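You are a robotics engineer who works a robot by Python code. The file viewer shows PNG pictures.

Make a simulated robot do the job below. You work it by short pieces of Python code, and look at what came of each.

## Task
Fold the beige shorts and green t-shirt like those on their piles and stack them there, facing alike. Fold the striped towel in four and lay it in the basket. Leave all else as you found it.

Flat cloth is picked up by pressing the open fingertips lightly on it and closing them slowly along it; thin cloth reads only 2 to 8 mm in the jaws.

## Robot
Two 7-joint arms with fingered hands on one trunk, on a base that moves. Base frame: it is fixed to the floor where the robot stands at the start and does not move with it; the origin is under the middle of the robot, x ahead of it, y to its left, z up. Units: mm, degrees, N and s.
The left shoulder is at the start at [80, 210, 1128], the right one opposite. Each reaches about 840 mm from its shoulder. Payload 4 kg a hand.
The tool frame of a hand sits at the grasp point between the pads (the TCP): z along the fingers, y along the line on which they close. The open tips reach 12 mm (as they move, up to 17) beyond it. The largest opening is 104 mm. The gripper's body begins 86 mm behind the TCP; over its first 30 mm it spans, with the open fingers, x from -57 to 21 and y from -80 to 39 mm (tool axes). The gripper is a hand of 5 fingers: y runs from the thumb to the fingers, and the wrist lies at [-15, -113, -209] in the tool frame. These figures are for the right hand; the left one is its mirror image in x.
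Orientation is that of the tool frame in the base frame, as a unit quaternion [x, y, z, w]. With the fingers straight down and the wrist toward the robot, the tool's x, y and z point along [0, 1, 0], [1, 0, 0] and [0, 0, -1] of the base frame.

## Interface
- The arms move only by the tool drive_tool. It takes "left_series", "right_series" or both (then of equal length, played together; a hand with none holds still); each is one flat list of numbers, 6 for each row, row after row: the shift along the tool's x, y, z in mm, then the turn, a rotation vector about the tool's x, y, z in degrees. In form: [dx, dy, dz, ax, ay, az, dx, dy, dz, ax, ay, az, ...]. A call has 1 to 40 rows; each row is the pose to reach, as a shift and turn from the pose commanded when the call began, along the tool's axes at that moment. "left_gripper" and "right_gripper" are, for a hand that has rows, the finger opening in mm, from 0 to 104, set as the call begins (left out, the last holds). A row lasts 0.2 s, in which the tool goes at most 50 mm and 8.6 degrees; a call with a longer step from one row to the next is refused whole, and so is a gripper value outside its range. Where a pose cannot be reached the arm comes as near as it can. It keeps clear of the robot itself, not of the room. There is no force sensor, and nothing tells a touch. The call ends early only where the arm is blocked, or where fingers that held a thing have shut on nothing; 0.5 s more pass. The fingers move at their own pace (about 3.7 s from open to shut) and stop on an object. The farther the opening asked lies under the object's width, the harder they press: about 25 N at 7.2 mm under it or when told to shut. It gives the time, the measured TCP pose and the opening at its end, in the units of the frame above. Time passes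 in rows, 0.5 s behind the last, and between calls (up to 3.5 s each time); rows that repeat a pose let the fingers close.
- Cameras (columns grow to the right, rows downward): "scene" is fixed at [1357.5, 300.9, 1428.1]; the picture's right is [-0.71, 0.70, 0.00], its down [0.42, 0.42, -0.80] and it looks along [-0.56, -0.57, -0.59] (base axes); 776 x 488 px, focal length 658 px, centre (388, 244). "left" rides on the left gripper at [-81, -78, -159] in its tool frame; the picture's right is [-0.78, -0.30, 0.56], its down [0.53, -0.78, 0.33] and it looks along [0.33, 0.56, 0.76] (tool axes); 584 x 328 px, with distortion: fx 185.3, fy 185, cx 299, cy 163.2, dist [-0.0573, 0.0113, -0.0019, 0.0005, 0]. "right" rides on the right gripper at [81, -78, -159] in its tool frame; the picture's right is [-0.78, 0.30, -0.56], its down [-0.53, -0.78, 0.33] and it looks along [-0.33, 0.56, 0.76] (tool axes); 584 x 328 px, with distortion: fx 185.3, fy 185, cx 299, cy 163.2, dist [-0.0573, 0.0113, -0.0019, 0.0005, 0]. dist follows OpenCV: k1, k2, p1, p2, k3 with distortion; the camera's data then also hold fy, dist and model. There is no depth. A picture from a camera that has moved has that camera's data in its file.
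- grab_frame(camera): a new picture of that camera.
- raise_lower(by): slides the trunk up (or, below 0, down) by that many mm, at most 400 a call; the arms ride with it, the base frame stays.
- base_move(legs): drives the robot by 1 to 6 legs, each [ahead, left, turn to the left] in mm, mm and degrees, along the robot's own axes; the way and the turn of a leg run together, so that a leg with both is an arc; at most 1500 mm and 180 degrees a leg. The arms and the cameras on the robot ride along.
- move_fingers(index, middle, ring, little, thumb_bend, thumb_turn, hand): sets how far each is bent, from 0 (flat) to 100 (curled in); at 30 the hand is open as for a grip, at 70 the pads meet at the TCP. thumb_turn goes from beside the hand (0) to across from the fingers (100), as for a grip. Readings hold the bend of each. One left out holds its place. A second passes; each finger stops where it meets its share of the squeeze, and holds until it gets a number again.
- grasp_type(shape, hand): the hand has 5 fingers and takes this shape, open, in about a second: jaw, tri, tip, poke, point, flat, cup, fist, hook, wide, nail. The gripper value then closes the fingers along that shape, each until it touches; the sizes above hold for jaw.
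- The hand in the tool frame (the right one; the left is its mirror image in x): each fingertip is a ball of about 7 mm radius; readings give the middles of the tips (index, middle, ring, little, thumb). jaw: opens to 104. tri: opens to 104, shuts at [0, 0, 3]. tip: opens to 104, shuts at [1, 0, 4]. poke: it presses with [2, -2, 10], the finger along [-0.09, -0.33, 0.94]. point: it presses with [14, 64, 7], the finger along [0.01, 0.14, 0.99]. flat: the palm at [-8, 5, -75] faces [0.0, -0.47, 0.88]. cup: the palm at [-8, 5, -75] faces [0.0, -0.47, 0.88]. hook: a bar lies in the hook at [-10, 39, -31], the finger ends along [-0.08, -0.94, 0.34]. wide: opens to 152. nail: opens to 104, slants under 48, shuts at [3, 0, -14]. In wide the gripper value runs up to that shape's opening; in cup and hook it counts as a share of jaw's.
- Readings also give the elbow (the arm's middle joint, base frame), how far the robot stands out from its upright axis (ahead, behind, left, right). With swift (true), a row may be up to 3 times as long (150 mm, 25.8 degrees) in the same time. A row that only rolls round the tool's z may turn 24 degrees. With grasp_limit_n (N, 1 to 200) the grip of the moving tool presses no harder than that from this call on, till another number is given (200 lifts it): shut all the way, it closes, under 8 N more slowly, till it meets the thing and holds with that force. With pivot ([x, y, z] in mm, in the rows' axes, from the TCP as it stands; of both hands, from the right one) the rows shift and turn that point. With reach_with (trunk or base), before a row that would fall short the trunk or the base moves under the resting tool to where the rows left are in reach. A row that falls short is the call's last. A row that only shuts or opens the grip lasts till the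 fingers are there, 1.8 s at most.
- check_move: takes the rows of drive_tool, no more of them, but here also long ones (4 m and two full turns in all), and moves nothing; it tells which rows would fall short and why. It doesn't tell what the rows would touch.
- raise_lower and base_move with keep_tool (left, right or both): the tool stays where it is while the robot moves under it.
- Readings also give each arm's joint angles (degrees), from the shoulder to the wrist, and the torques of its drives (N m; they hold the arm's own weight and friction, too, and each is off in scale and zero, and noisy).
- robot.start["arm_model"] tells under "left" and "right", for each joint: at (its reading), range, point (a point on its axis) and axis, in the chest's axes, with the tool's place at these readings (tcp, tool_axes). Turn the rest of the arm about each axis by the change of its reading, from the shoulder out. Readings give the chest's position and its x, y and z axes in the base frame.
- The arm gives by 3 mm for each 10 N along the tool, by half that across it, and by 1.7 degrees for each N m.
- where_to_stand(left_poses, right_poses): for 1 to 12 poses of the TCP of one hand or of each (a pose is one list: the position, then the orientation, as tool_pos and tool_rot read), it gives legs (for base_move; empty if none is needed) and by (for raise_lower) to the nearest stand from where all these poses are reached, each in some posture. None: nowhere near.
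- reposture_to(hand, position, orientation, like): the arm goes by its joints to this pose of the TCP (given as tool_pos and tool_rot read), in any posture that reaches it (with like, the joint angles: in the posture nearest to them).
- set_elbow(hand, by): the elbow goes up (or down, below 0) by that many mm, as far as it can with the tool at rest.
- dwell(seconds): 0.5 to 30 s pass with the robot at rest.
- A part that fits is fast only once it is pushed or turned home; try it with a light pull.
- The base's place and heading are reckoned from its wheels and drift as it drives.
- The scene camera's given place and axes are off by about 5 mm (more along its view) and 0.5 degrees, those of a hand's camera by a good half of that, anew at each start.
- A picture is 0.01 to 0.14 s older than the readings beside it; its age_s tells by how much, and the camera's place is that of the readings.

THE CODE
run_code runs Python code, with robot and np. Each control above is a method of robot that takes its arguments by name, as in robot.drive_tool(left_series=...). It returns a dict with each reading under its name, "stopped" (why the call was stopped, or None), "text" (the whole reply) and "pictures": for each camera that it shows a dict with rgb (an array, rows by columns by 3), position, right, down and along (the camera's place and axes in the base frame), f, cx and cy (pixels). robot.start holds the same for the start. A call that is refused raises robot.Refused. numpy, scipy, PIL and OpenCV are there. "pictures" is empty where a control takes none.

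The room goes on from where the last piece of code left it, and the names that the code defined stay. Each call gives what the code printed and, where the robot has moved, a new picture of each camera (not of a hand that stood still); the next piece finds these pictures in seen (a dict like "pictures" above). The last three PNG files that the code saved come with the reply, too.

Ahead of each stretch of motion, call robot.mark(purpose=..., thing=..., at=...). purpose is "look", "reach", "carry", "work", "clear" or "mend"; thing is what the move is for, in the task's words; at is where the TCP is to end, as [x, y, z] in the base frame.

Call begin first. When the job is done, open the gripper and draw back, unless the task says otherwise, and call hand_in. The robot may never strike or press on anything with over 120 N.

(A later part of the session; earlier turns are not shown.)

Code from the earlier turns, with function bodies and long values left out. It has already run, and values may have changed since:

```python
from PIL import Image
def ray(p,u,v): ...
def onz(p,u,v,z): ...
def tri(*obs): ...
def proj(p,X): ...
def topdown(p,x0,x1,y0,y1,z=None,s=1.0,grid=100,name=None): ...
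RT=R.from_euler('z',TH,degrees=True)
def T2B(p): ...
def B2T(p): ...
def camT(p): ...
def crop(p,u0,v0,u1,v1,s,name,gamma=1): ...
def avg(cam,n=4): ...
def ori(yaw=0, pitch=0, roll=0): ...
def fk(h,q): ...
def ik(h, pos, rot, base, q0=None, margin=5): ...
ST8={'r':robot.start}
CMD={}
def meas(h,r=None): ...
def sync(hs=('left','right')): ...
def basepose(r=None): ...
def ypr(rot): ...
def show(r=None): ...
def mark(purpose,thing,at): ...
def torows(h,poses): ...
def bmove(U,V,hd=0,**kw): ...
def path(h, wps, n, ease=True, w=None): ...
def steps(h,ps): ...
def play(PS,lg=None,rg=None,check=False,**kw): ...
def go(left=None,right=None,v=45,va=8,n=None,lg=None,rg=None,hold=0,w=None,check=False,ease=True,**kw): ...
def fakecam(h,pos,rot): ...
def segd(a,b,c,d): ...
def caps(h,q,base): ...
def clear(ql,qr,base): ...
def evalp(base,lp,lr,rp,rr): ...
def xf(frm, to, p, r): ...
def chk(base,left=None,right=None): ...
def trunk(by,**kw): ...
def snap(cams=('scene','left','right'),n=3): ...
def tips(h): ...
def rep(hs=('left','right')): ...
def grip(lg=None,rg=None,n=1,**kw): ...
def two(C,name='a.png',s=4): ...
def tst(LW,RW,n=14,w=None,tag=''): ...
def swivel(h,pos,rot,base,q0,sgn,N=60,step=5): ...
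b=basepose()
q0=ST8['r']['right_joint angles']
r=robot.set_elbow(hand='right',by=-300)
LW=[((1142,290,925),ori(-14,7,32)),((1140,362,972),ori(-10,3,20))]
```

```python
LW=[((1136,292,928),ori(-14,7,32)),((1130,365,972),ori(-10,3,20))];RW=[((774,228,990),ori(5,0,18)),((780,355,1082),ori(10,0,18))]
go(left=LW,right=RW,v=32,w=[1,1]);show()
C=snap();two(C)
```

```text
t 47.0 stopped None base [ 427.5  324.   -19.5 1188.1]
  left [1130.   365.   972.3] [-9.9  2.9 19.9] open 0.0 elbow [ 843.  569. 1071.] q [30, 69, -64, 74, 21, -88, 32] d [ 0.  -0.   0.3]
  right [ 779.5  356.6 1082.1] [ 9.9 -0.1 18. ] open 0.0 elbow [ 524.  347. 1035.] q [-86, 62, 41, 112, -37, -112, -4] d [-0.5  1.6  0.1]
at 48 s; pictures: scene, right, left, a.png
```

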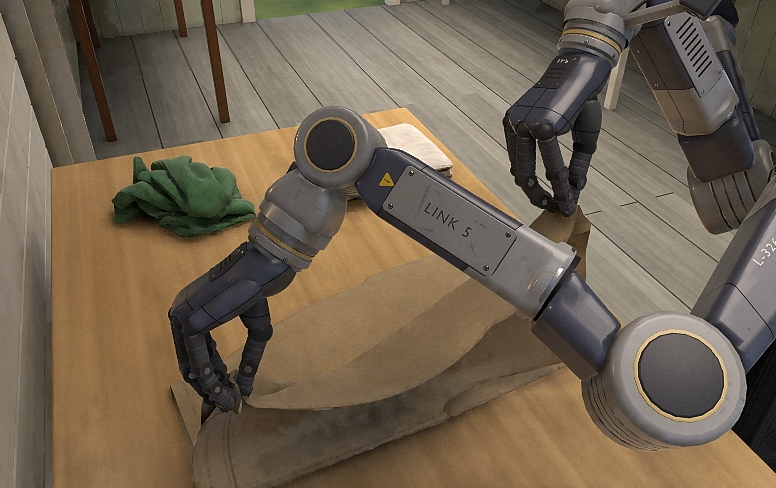

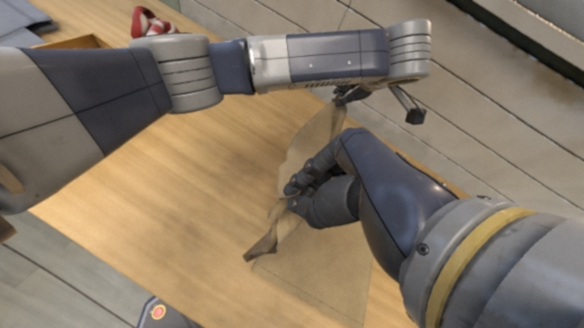

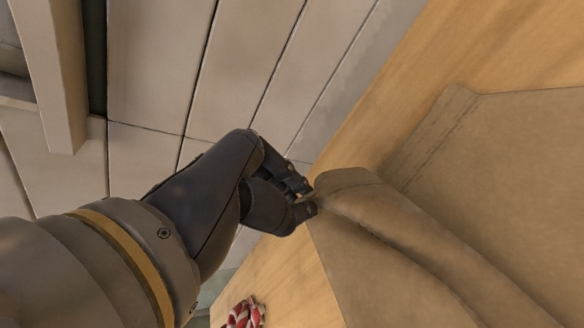

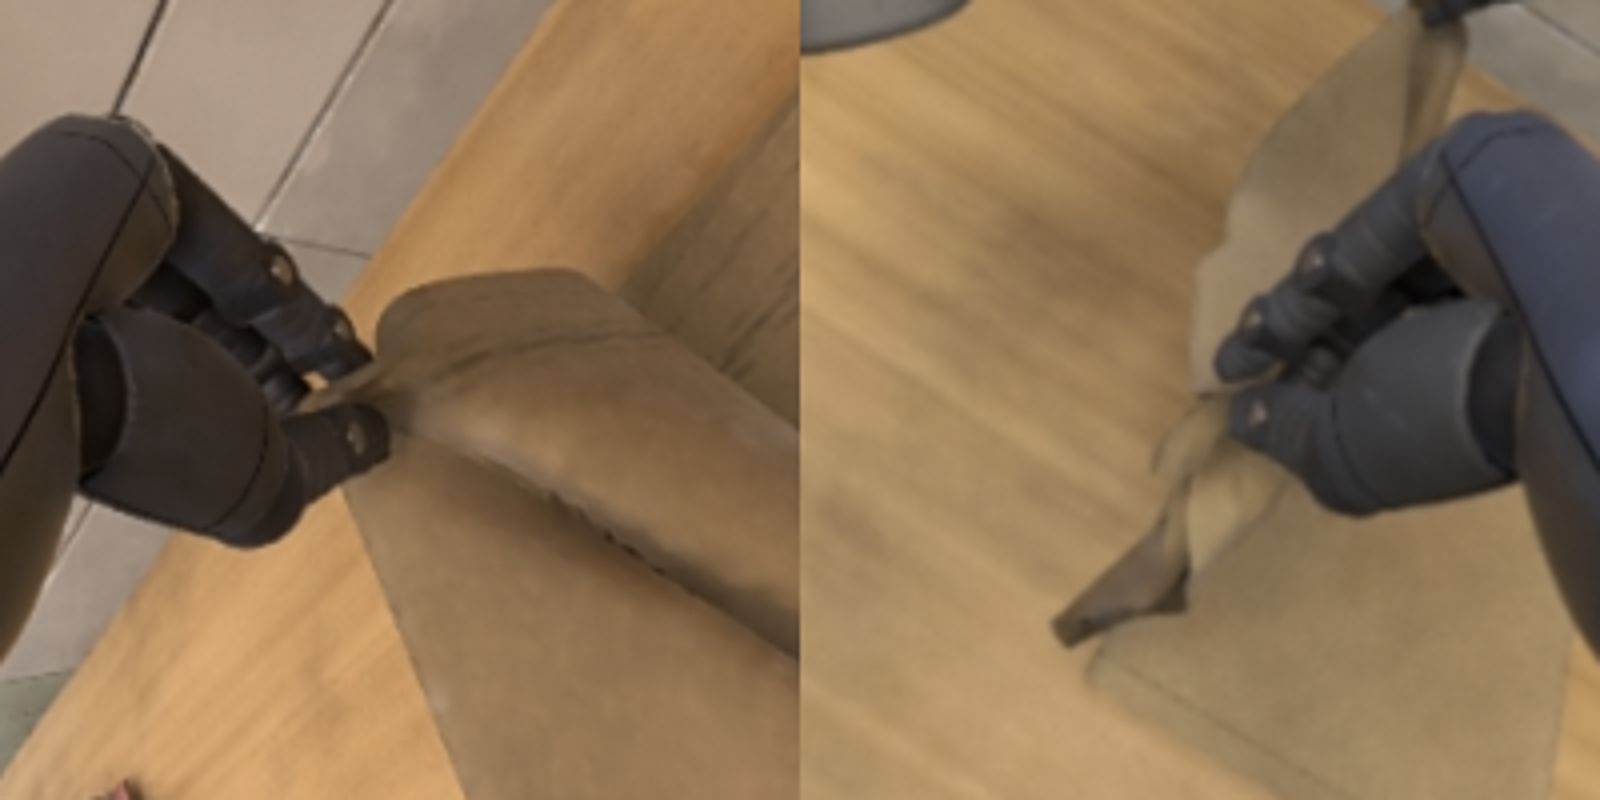

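```python
mark('work','beige shorts',[1138,203,838])
LW=[((1134,345,950),ori(-11,4,24)),((1137,275,895),ori(-14,8,35)),((1138,205,838),ori(-18,13,47))]
RW=[((774,335,1045),ori(10,0,20)),((766,215,940),ori(10,3,32)),((762,88,850),ori(10,6,45))]
if tst(LW,RW,18,[.5,1.5,1.5]):
    go(left=LW,right=RW,n=18,w=[.5,1.5,1.5]);show()
    C=snap();two(C)
    topdown(C['scene'],650,1250,0,450,z=805,s=1.8,name='b.png',grid=50)
```

```text
every row is in reach
t 53.1 stopped None base [ 427.5  324.   -19.5 1188.4]
  left [1138.1  205.   838.7] [-17.7  13.   46.8] open 0.0 elbow [ 809.  361. 1059.] q [-15, 65, -79, 20, 0, -71, 53] d [ 0.1 -0.   0.7]
  right [762.2  88.2 850.1] [10.   5.9 45. ] open 0.0 elbow [507. 158. 902.] q [-44, 18, 78, 97, 44, -110, -35] d [0.2 0.2 0.1]
at 53 s; pictures: scene, right, left, a.png, b.png
```

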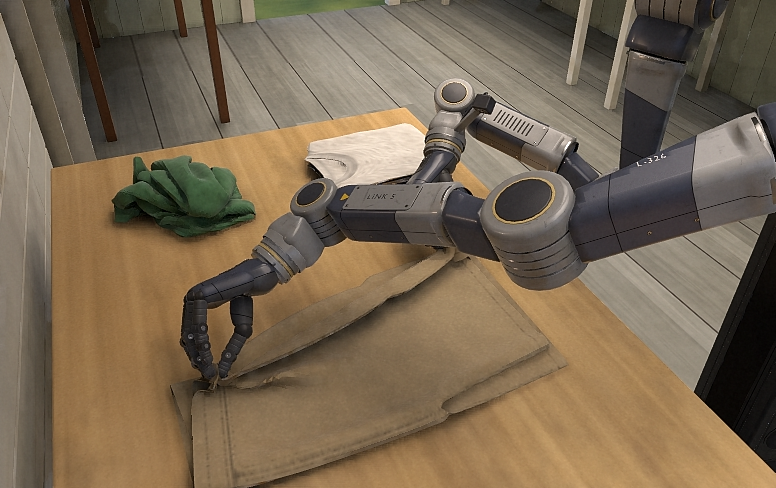

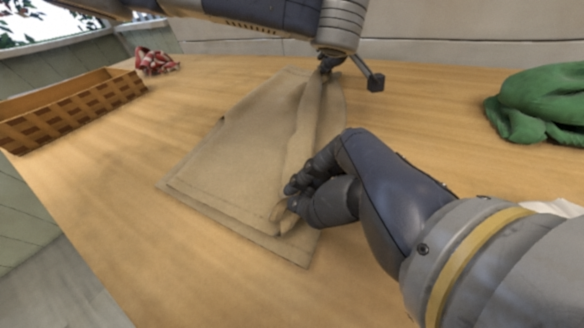

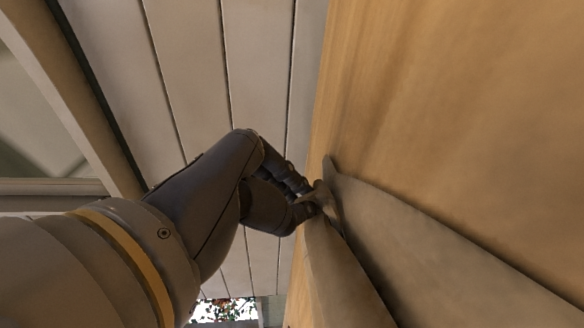

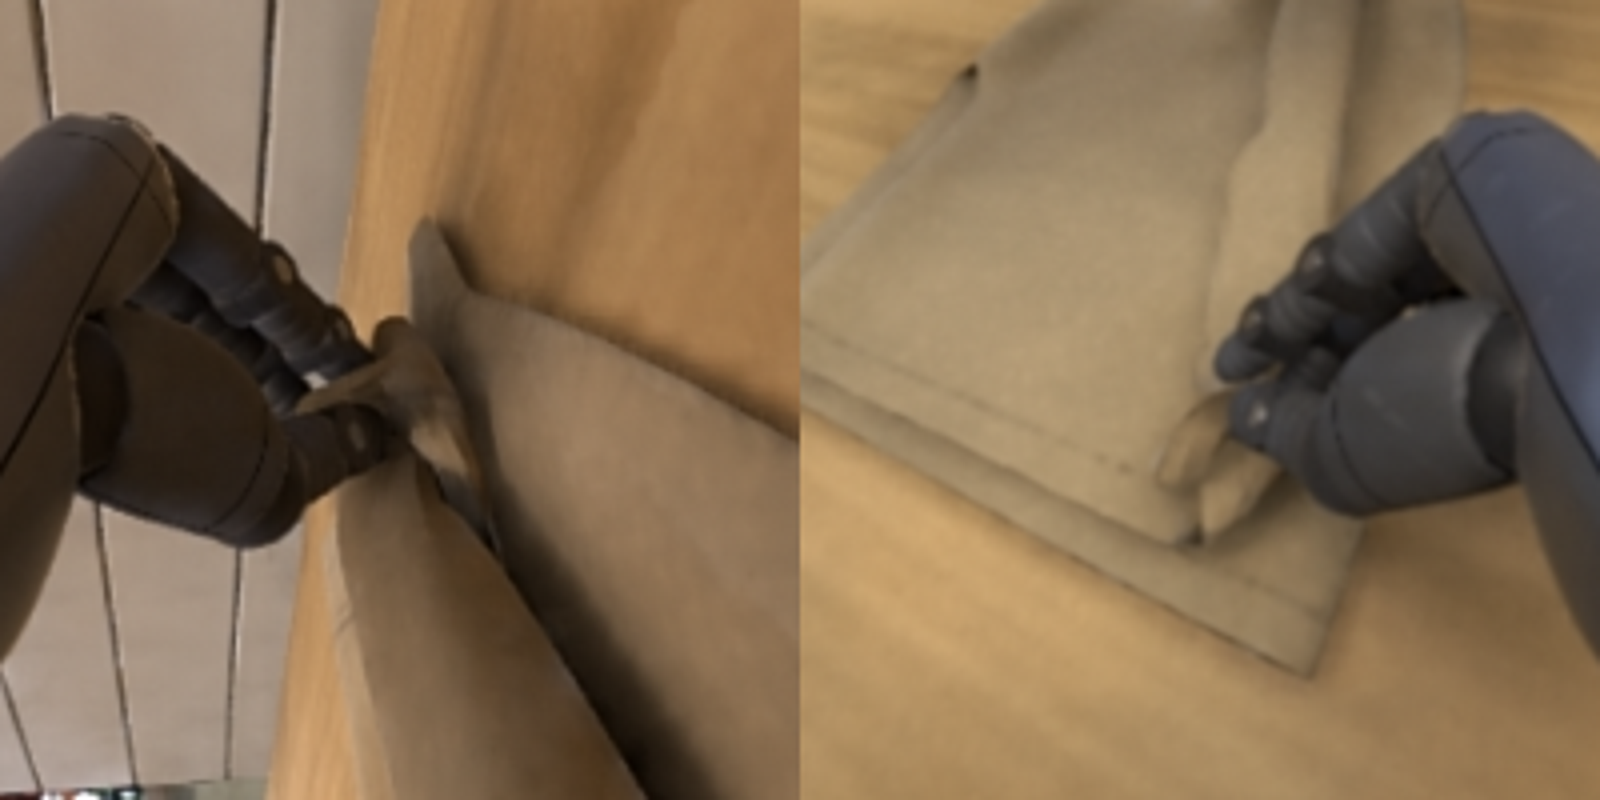

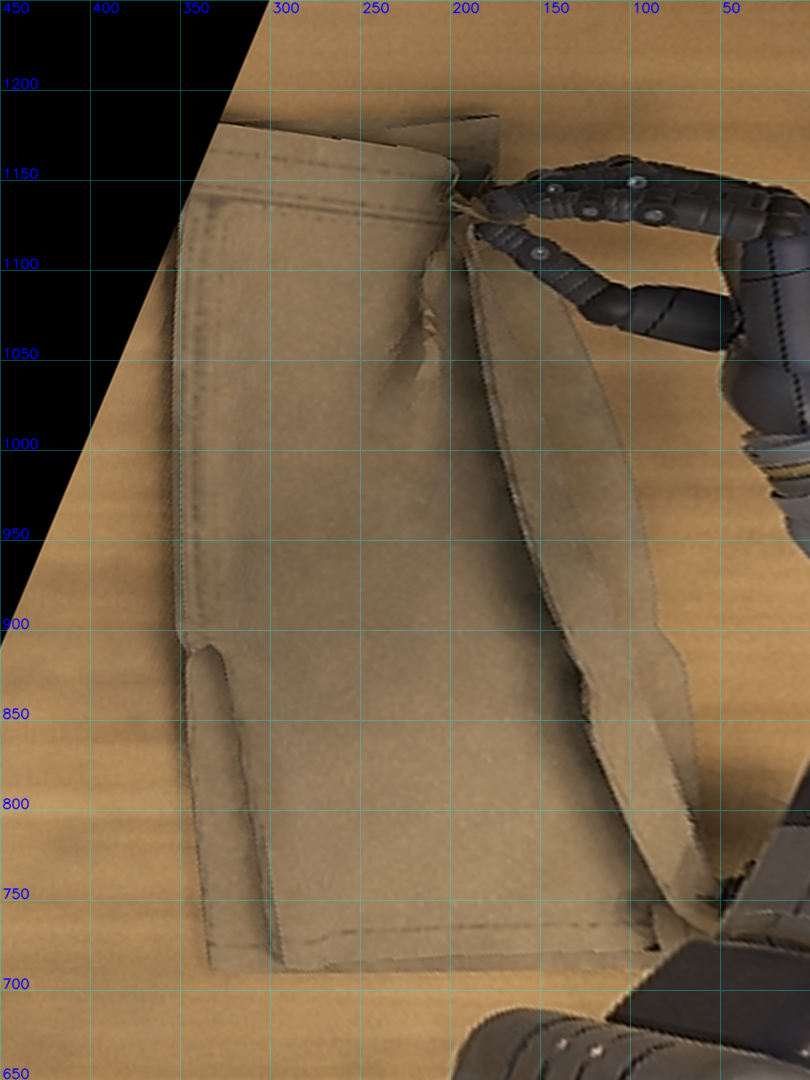

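```python
mark('clear','beige shorts',[1140,170,890])
LW=[((1142,203,839),ori(-18,13,47)),((1142,190,850),ori(-18,13,45)),((1120,190,920),ori(-15,8,20))]
RW=[((758,86,851),ori(10,6,45)),((755,65,862),ori(10,6,43)),((750,40,930),ori(5,3,15))]
grip(50,50,n=1)
go(left=LW,right=RW,v=25,w=[.2,.5,1.5]);show()
C=snap()
topdown(C['scene'],650,1250,0,450,z=805,s=1.8,name='b.png',grid=50)
```

```text
t 57.0 stopped None base [ 427.5  324.   -19.5 1187.5]
  left [1120.5  190.2  921.2] [-15.    8.2  19.8] open 50.1 elbow [ 848.  448. 1073.] q [5, 69, -68, 54, 14, -78, 46] d [0.5 0.2 1.2]
  right [750.4  41.  930.1] [ 5.   3.2 14.9] open 49.6 elbow [522. 136. 902.] q [-30, 20, 53, 124, 24, -114, -29] d [0.4 1.  0.1]
at 57 s; pictures: scene, right, left, b.png
```

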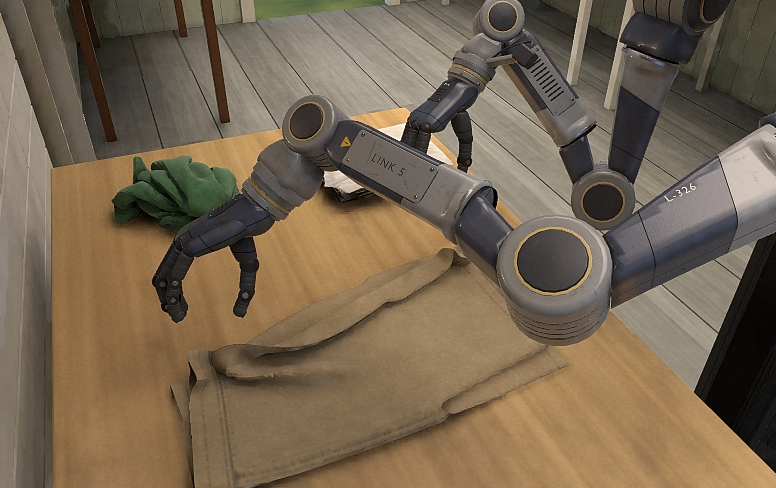

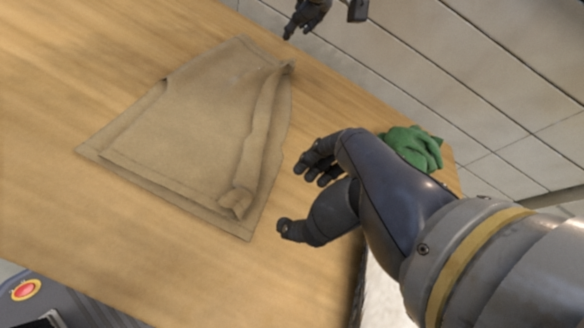

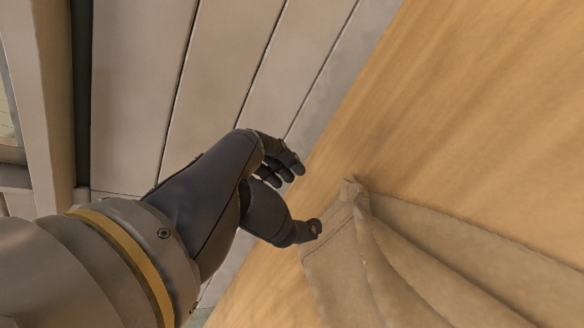

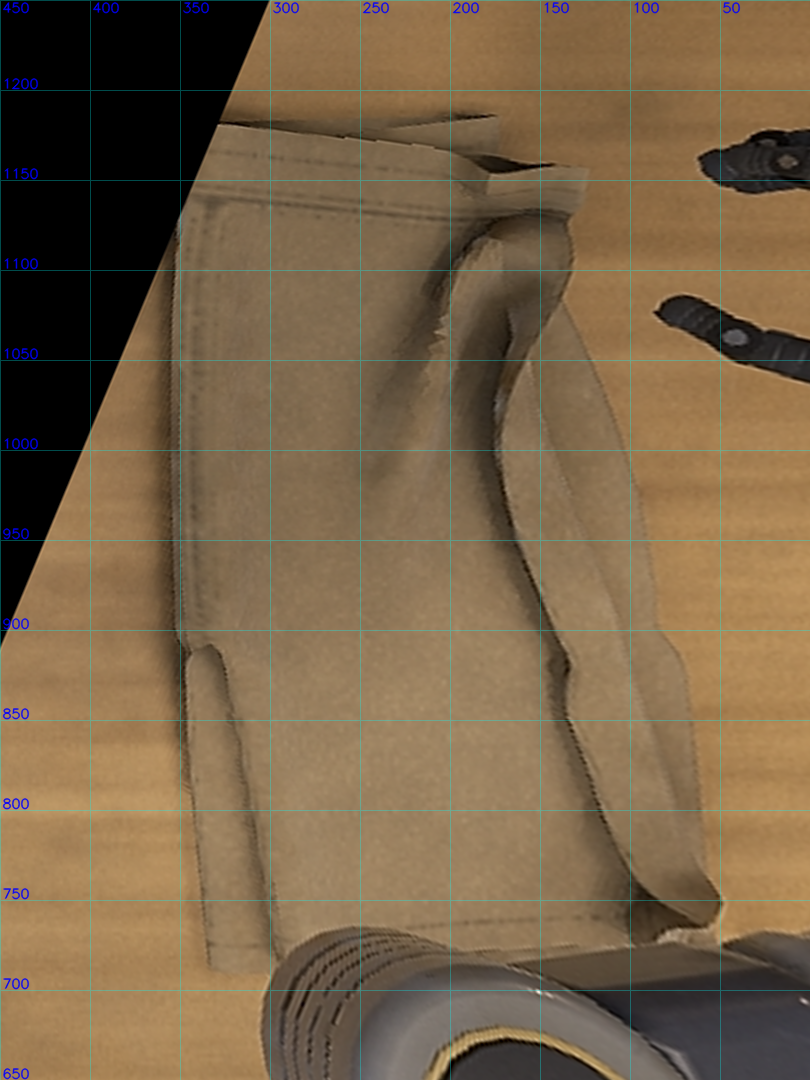

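```python
def repost(h,pos,rot,like):
    r=robot.reposture_to(hand=h,position=T2B(pos).tolist(),orientation=(RT*rot).as_quat().tolist(),like=[float(v) for v in like]);ST8['r']=r;sync([h]);return r
mark('mend','beige shorts',[930,215,820])
go(left=[((1010,400,950),ori(-20))],lg=70)
q,e,el=ik('right',(800,-20,950),ori(-10),basepose(),[40,60,-55,100,40,-85,25]);print(q.round(),e,el.round())
repost('right',(800,-20,950),ori(-10),q);show()
bmove(380,200,0);show()
C=snap()
topdown(C['scene'],650,1250,0,450,z=805,s=1.8,name='b.png',grid=50)
crop(C['scene'],160,220,580,488,3.5,'a.png')
```

```text
[ 57.  48. -68. 116.  38. -91.  25.] 0.0007690786177626869 [ 464. -118.  984.]
t 62.7 stopped None base [ 427.5  324.   -19.5 1188. ]
  left [1009.6  400.4  950.7] [-19.8   0.1  -0. ] open 70.0 elbow [748. 649. 994.] q [56, 52, -61, 105, 38, -88, 23] d [-0.4  0.4  0.7]
  right [800.4 -19.1 949.9] [-9.7 -0.1 -0.1] open 49.6 elbow [ 465. -107.  975.] q [57, 46, -66, 118, 37, -92, 23] d [0. 0. 0.]
t 64.3 stopped None base [3.821e+02 2.060e+02 7.000e-01 1.188e+03]
  left [902.8 473.4 950.1] [ 0.1  0.1 -0.2] open 70.0 elbow [572. 616. 994.] q [56, 52, -61, 105, 38, -88, 23] d [0. 0. 0.]
  right [849.2   7.1 950.2] [10.2  0.  -0.2] open 49.6 elbow [ 564. -191.  975.] q [57, 46, -66, 118, 37, -92, 23] d [0. 0. 0.]
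at 64 s; pictures: scene, right, left, b.png, a.png
```

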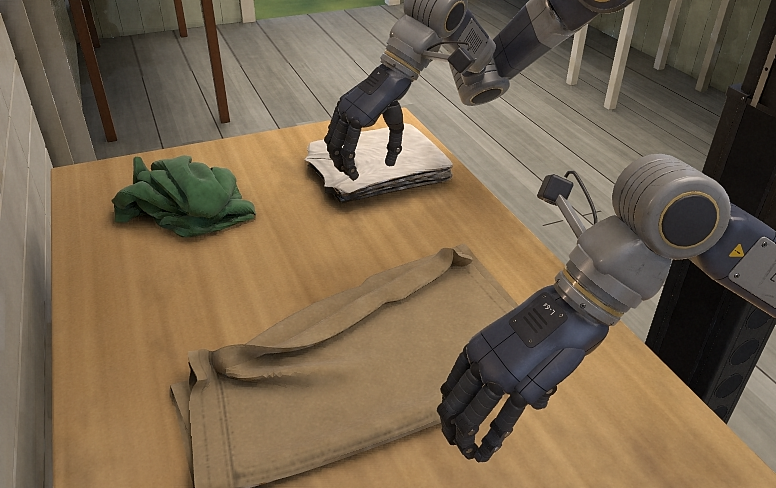

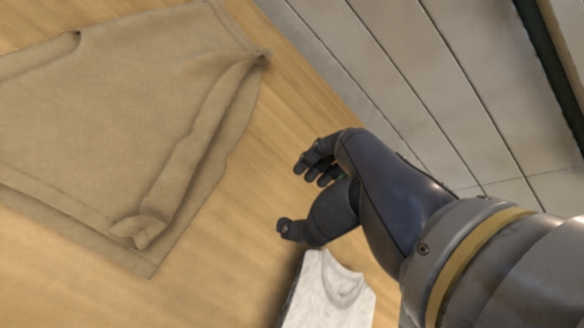

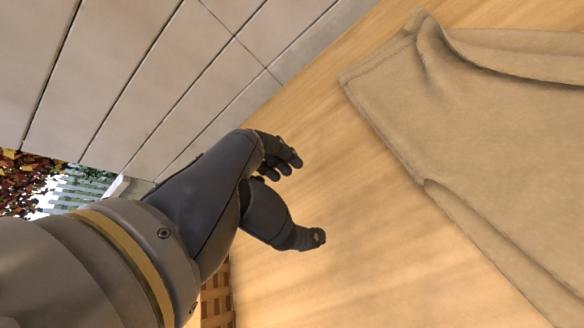

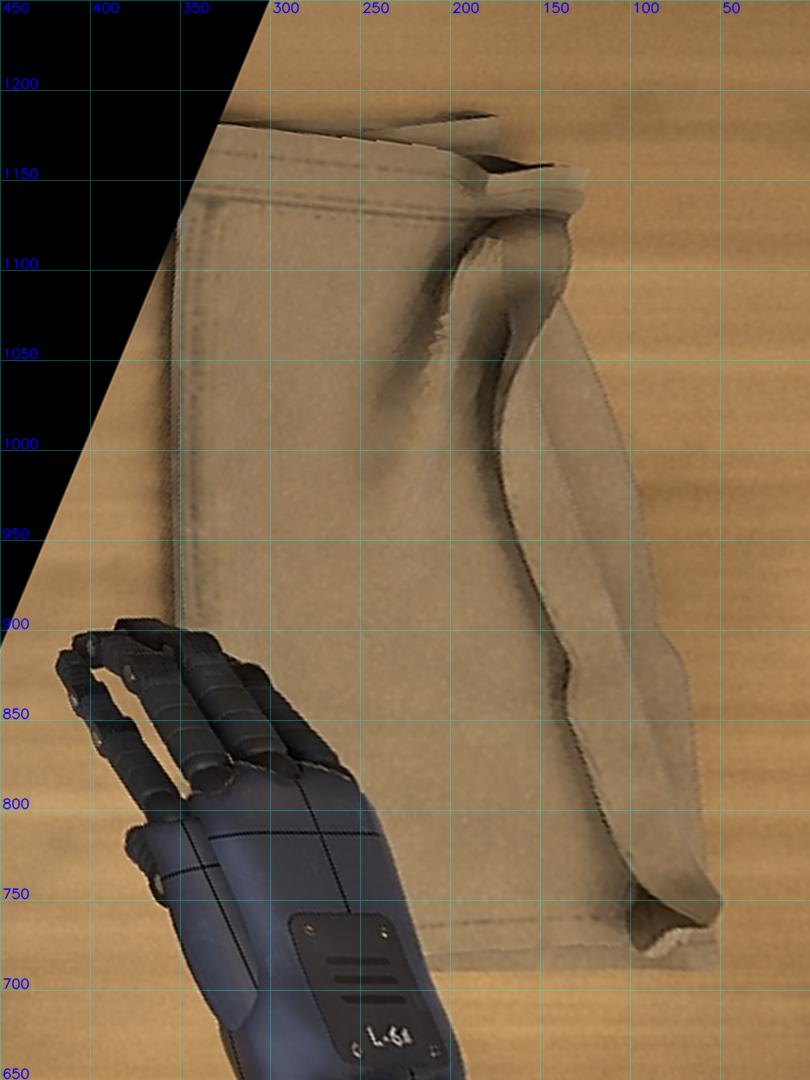

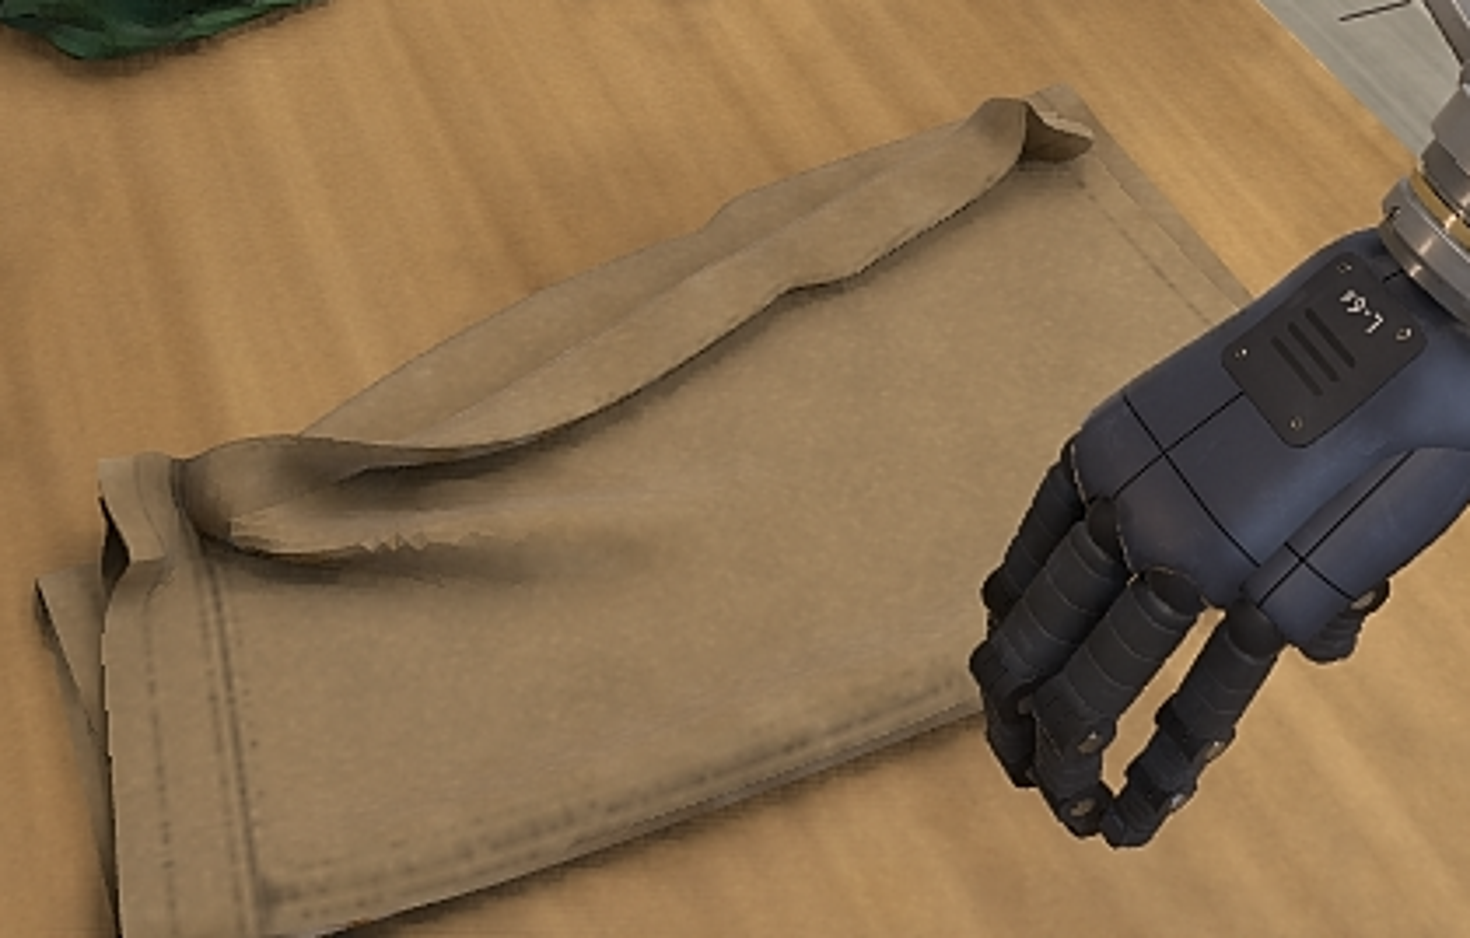

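```python
mark('mend','beige shorts',[935,25,822])
go(right=[((885,170,890),ori(15)),((888,195,845),ori(17)),((892,188,819),ori(17))],rg=104,v=35,w=[3,1,.7])
go(right=[((925,70,819),ori(17)),((940,20,819),ori(17)),((940,-5,880),ori(15))],v=18,w=[2.4,1,.8]);show()
C=snap()
topdown(C['scene'],650,1250,-30,420,z=805,s=1.8,name='b.png',grid=50)
```

```text
t 72.1 stopped None base [3.8210e+02 2.0580e+02 7.0000e-01 1.1882e+03]
  left [902.5 471.3 950.9] [ 0.1  0.1 -0.1] open 70.0 elbow [572. 616. 994.] q [56, 52, -61, 105, 37, -88, 23] d [-0.2 -2.1  0.8]
  right [940.   -7.2 880.1] [15.   0.2  0.1] open 95.8 elbow [ 587. -199.  994.] q [53, 51, -72, 93, 42, -70, 13] d [-0.  -2.2  0.1]
at 78 s; pictures: scene, right, b.png
```

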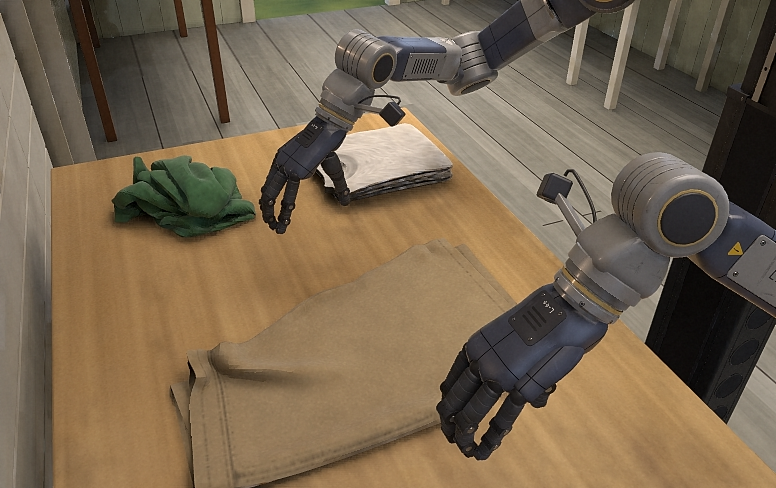

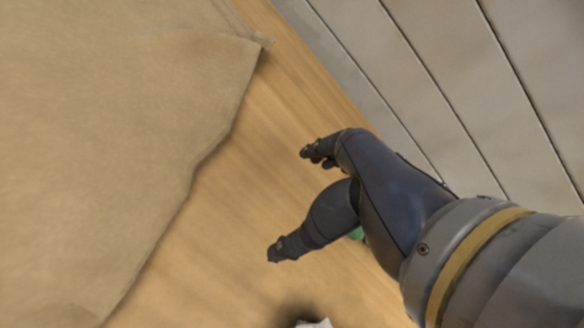

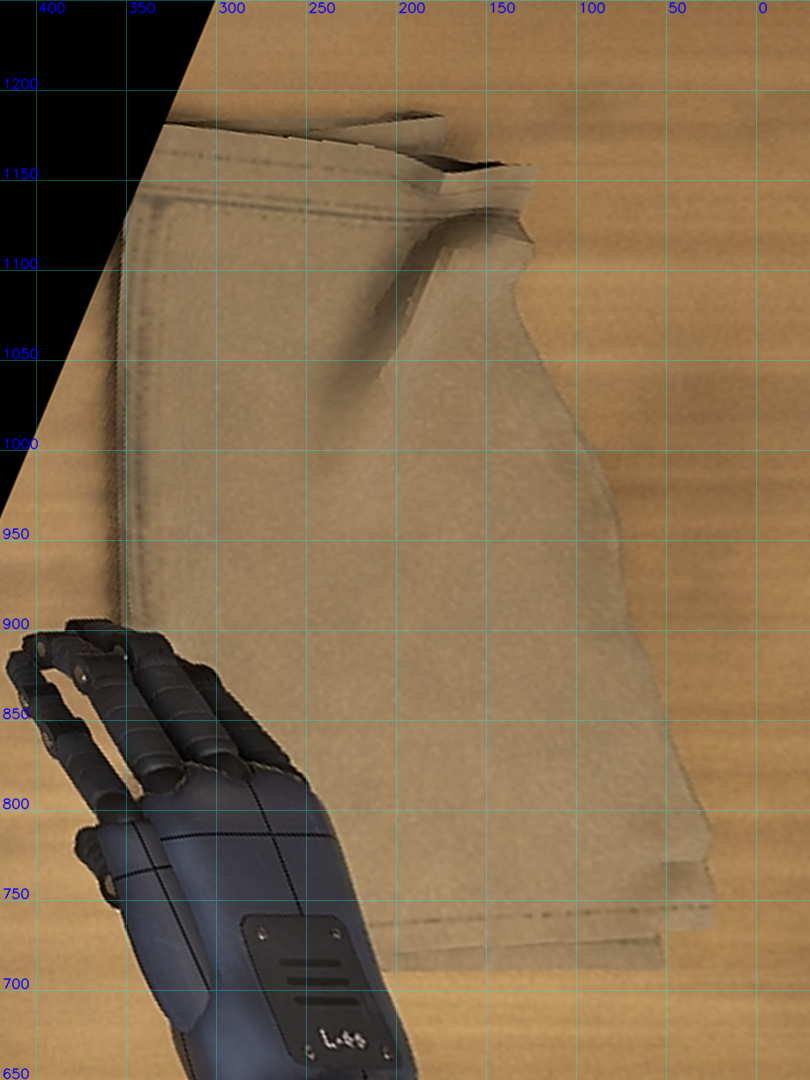

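```python
mark('reach','beige shorts',[912,310,812])
go(left=[((910,330,880),ori(-8)),((912,312,835),ori(-8)),((912,312,811),ori(-8))],right=[((915,100,870),ori(8)),((912,114,835),ori(8)),((912,114,811),ori(8))],lg=66,rg=66,v=30,w=[3,1,1]);rep()
grip(0,0,n=2);rep()
C=snap();two(C)
```

```text
left cmd z 811.0 d [-0.4 -1.6  4.4] open 66.4 tipz [804.1 804.2 807.3 819.1 805.1] bend [45.0, 45.0, 45.0, 46.0, 44.0, 99.0] tq [-0.12, 6.79, 1.73, 2.68, -0.23, 0.01, -0.11]
right cmd z 811.0 d [ 0.3 -2.3  4.5] open 66.4 tipz [803.8 805.  808.9 821.2 805.4] bend [45.0, 45.0, 45.0, 45.0, 44.0, 99.0] tq [0.39, 7.57, 1.36, 2.03, -0.15, -0.29, -0.32]
left cmd z 811.0 d [ 0.4 -2.4  5.6] open 1.7 tipz [805.4 806.1 809.5 822.  806.7] bend [70.0, 71.0, 72.0, 46.0, 61.0, 100.0] tq [0.29, 6.0, 1.44, 1.23, -0.21, -0.73, -0.17]
right cmd z 811.0 d [-0.4 -1.7  4.1] open 0.0 tipz [806.6 804.5 808.1 820.4 805.7] bend [72.0, 72.0, 72.0, 72.0, 58.0, 100.0] tq [1.31, 8.24, 1.64, 1.98, -0.63, -0.19, -0.29]
at 85 s; pictures: scene, right, left, a.png
```

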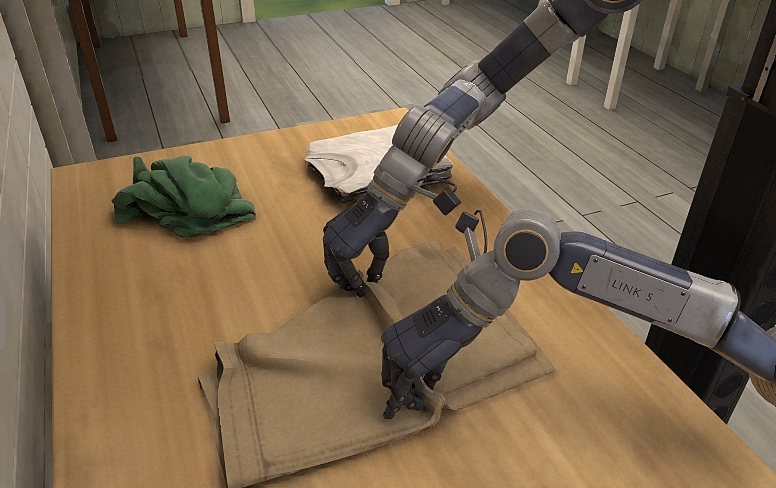

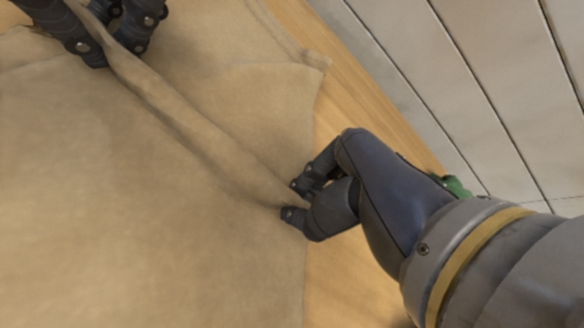

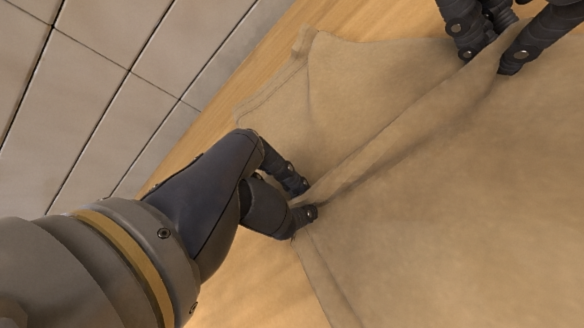

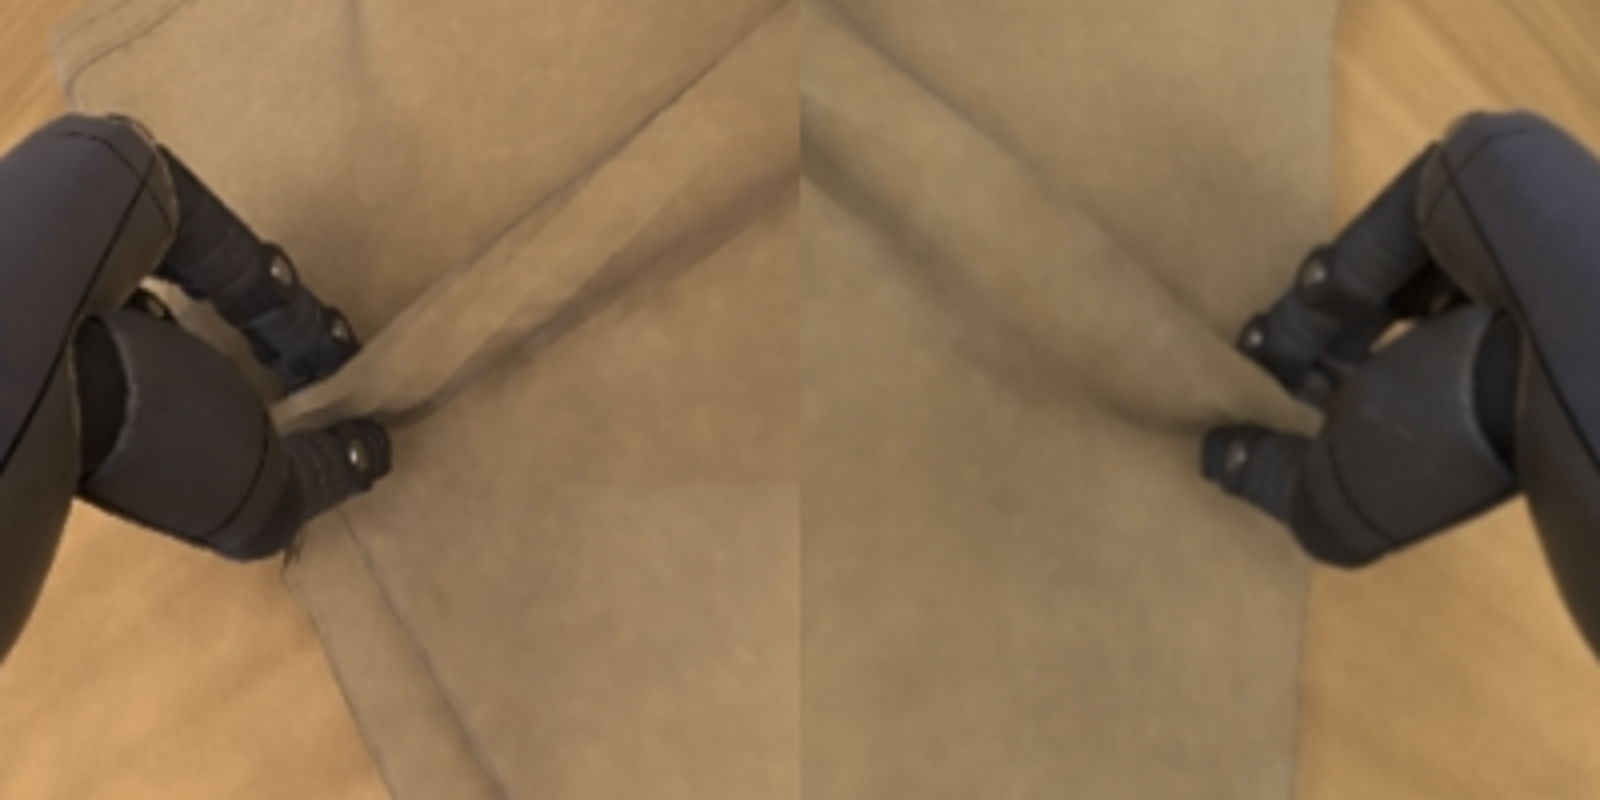

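```python
mark('carry','beige shorts',[912,312,1160])
go(left=[((912,312,945),ori(-8))],right=[((912,112,945),ori(8))],v=25);show()
C=snap();
```

```text
t 87.3 stopped None base [3.8210e+02 2.0580e+02 7.0000e-01 1.1885e+03]
  left [911.9 309.  945.8] [-7.7 -0.1  0.1] open 0.6 elbow [ 653.  555. 1005.] q [31, 54, -64, 102, 30, -90, 38] d [-0.1 -3.   0.8]
  right [911.5 110.3 945.7] [ 8.2 -0.   0. ] open 0.0 elbow [ 661. -147. 1013.] q [32, 56, -66, 102, 31, -89, 41] d [-0.5 -1.7  0.7]
at 88 s; pictures: scene, right, left
```

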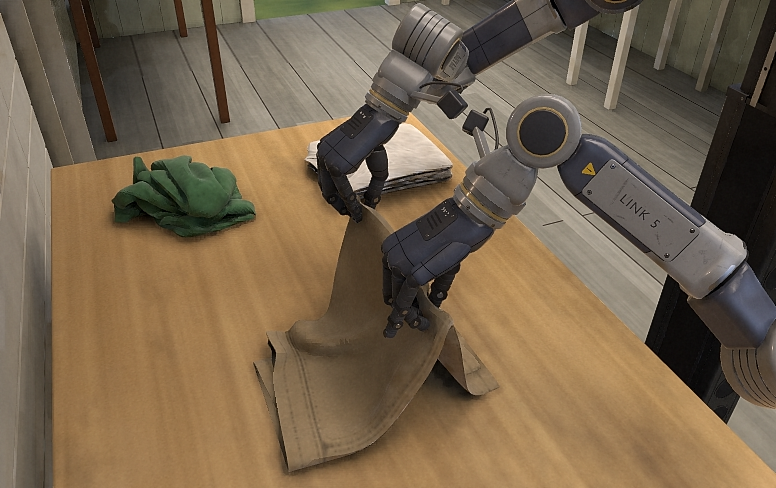

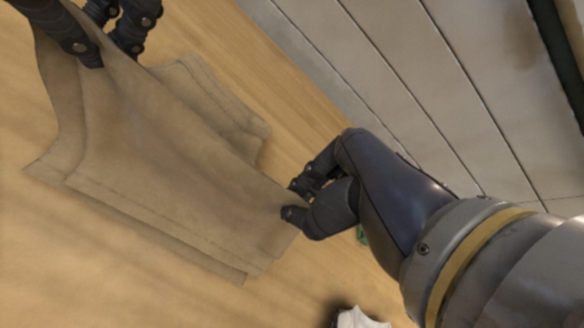

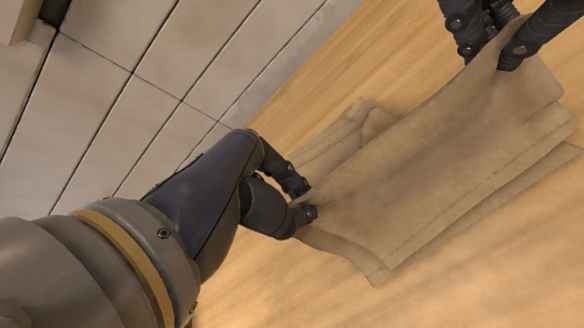

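```python
trunk(245);C=snap(('scene',),1);Image.fromarray(C['scene']['rgb']).save('a.png')
mark('carry','beige shorts',[850,1306,1190])
r=bmove(315,1195,0);show()
C=snap(('left','right'))
topdown(C['right'],550,1150,1000,1600,z=819,s=1.5,name='b.png',grid=50)
topdown(C['left'],550,1150,1000,1600,z=819,s=1.5,name='c.png',grid=50)
```

```text
t 98.0 stopped None base [3.1260e+02 1.1963e+03 7.0000e-01 1.4327e+03]
  left [ 840.  1301.9 1189.9] [-7.5 -0.1  0.1] open 0.8 elbow [ 580. 1547. 1251.] q [31, 54, -64, 102, 30, -90, 39] d [0. 0. 0.]
  right [ 841.2 1102.7 1190.1] [ 8.5 -0.   0. ] open 0.0 elbow [ 592.  843. 1259.] q [32, 56, -66, 102, 32, -89, 41] d [0. 0. 0.]
at 99 s; pictures: scene, right, left, a.png, b.png, c.png
```

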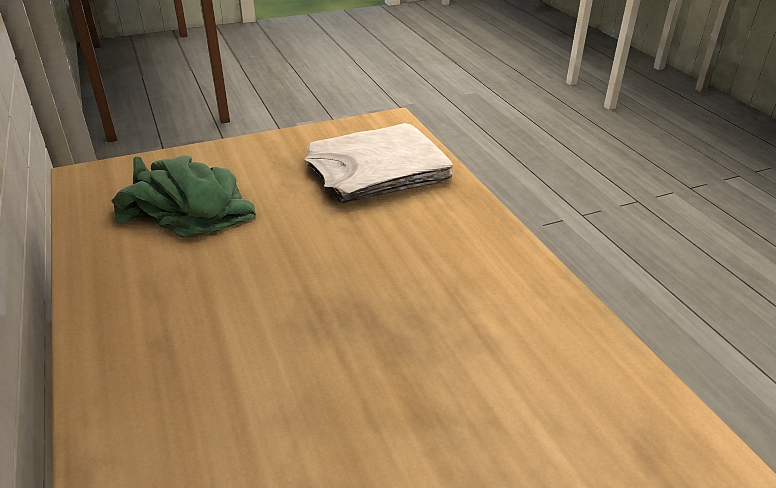

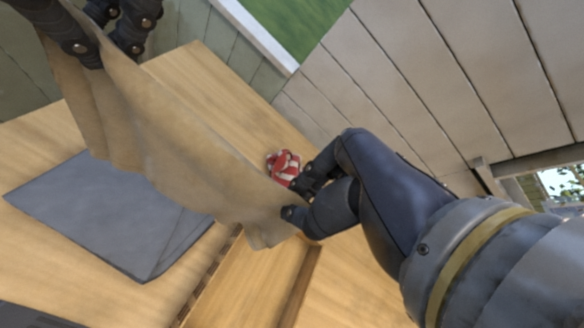

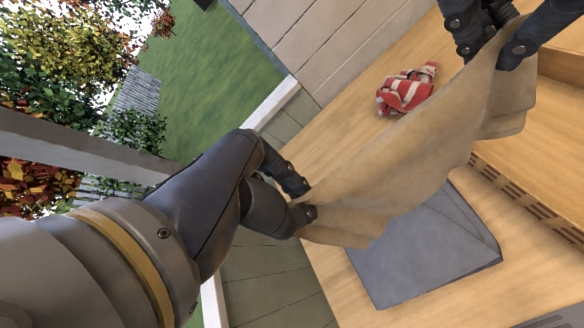

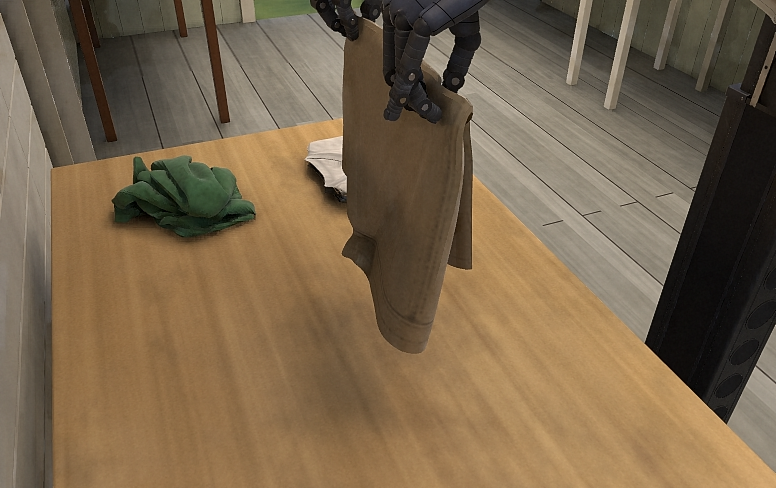

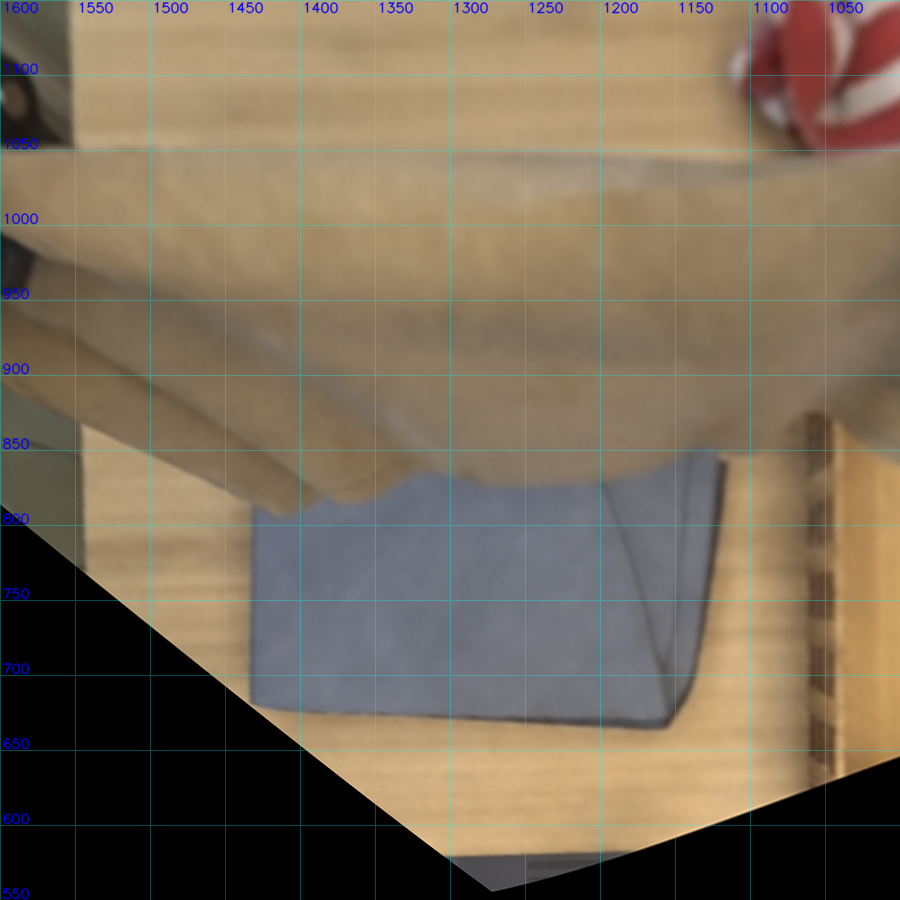

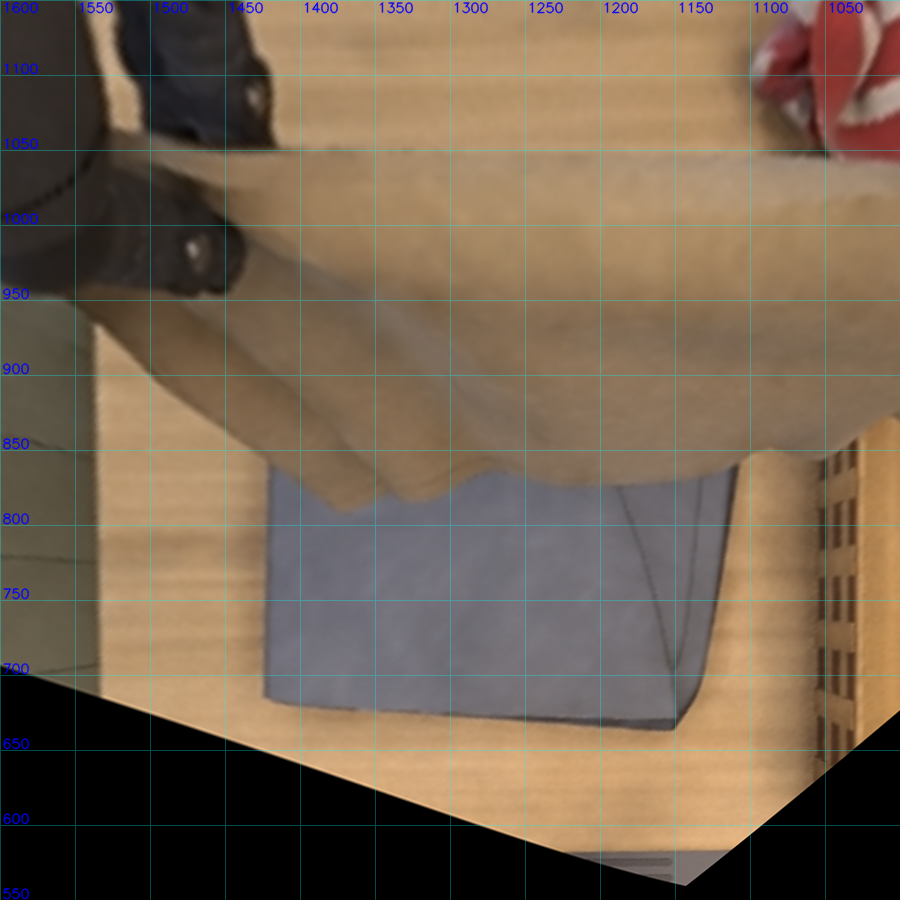

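```python
mark('carry','beige shorts',[703,1386,848])
def pair(U,z,pitch,Vl=1386,Vr=1187,dU=9,yl=-10,yr=6): return ((U,Vl,z),ori(yl,pitch)),((U-dU,Vr,z),ori(yr,pitch))
W=[pair(945,1150,0,1375,1176),pair(968,1090,3,1381,1182),pair(935,1047,8,1382,1183),pair(820,940,25,1384,1185)]
LW=[w[0] for w in W];RW=[w[1] for w in W]
if tst(LW+[pair(703,848,40)[0]],RW+[pair(703,848,40)[1]],24):
    go(left=LW,right=RW,v=26);show()
C=snap(('left','right'))
```

```text
every row is in reach
t 103.9 stopped None base [3.1260e+02 1.1963e+03 7.0000e-01 1.4330e+03]
  left [ 819.5 1384.   940.8] [-9.9 24.9  0. ] open 0.8 elbow [ 344. 1488. 1147.] q [106, 16, -120, 82, 14, -12, 1] d [-0.5  0.   0.8]
  right [ 810.1 1185.1  940.1] [ 5.9 24.9 -0.1] open 0.0 elbow [ 439.  918. 1144.] q [42, 15, -96, 76, -50, -44, 83] d [-0.9  0.1  0.1]
at 104 s; pictures: scene, right, left
```

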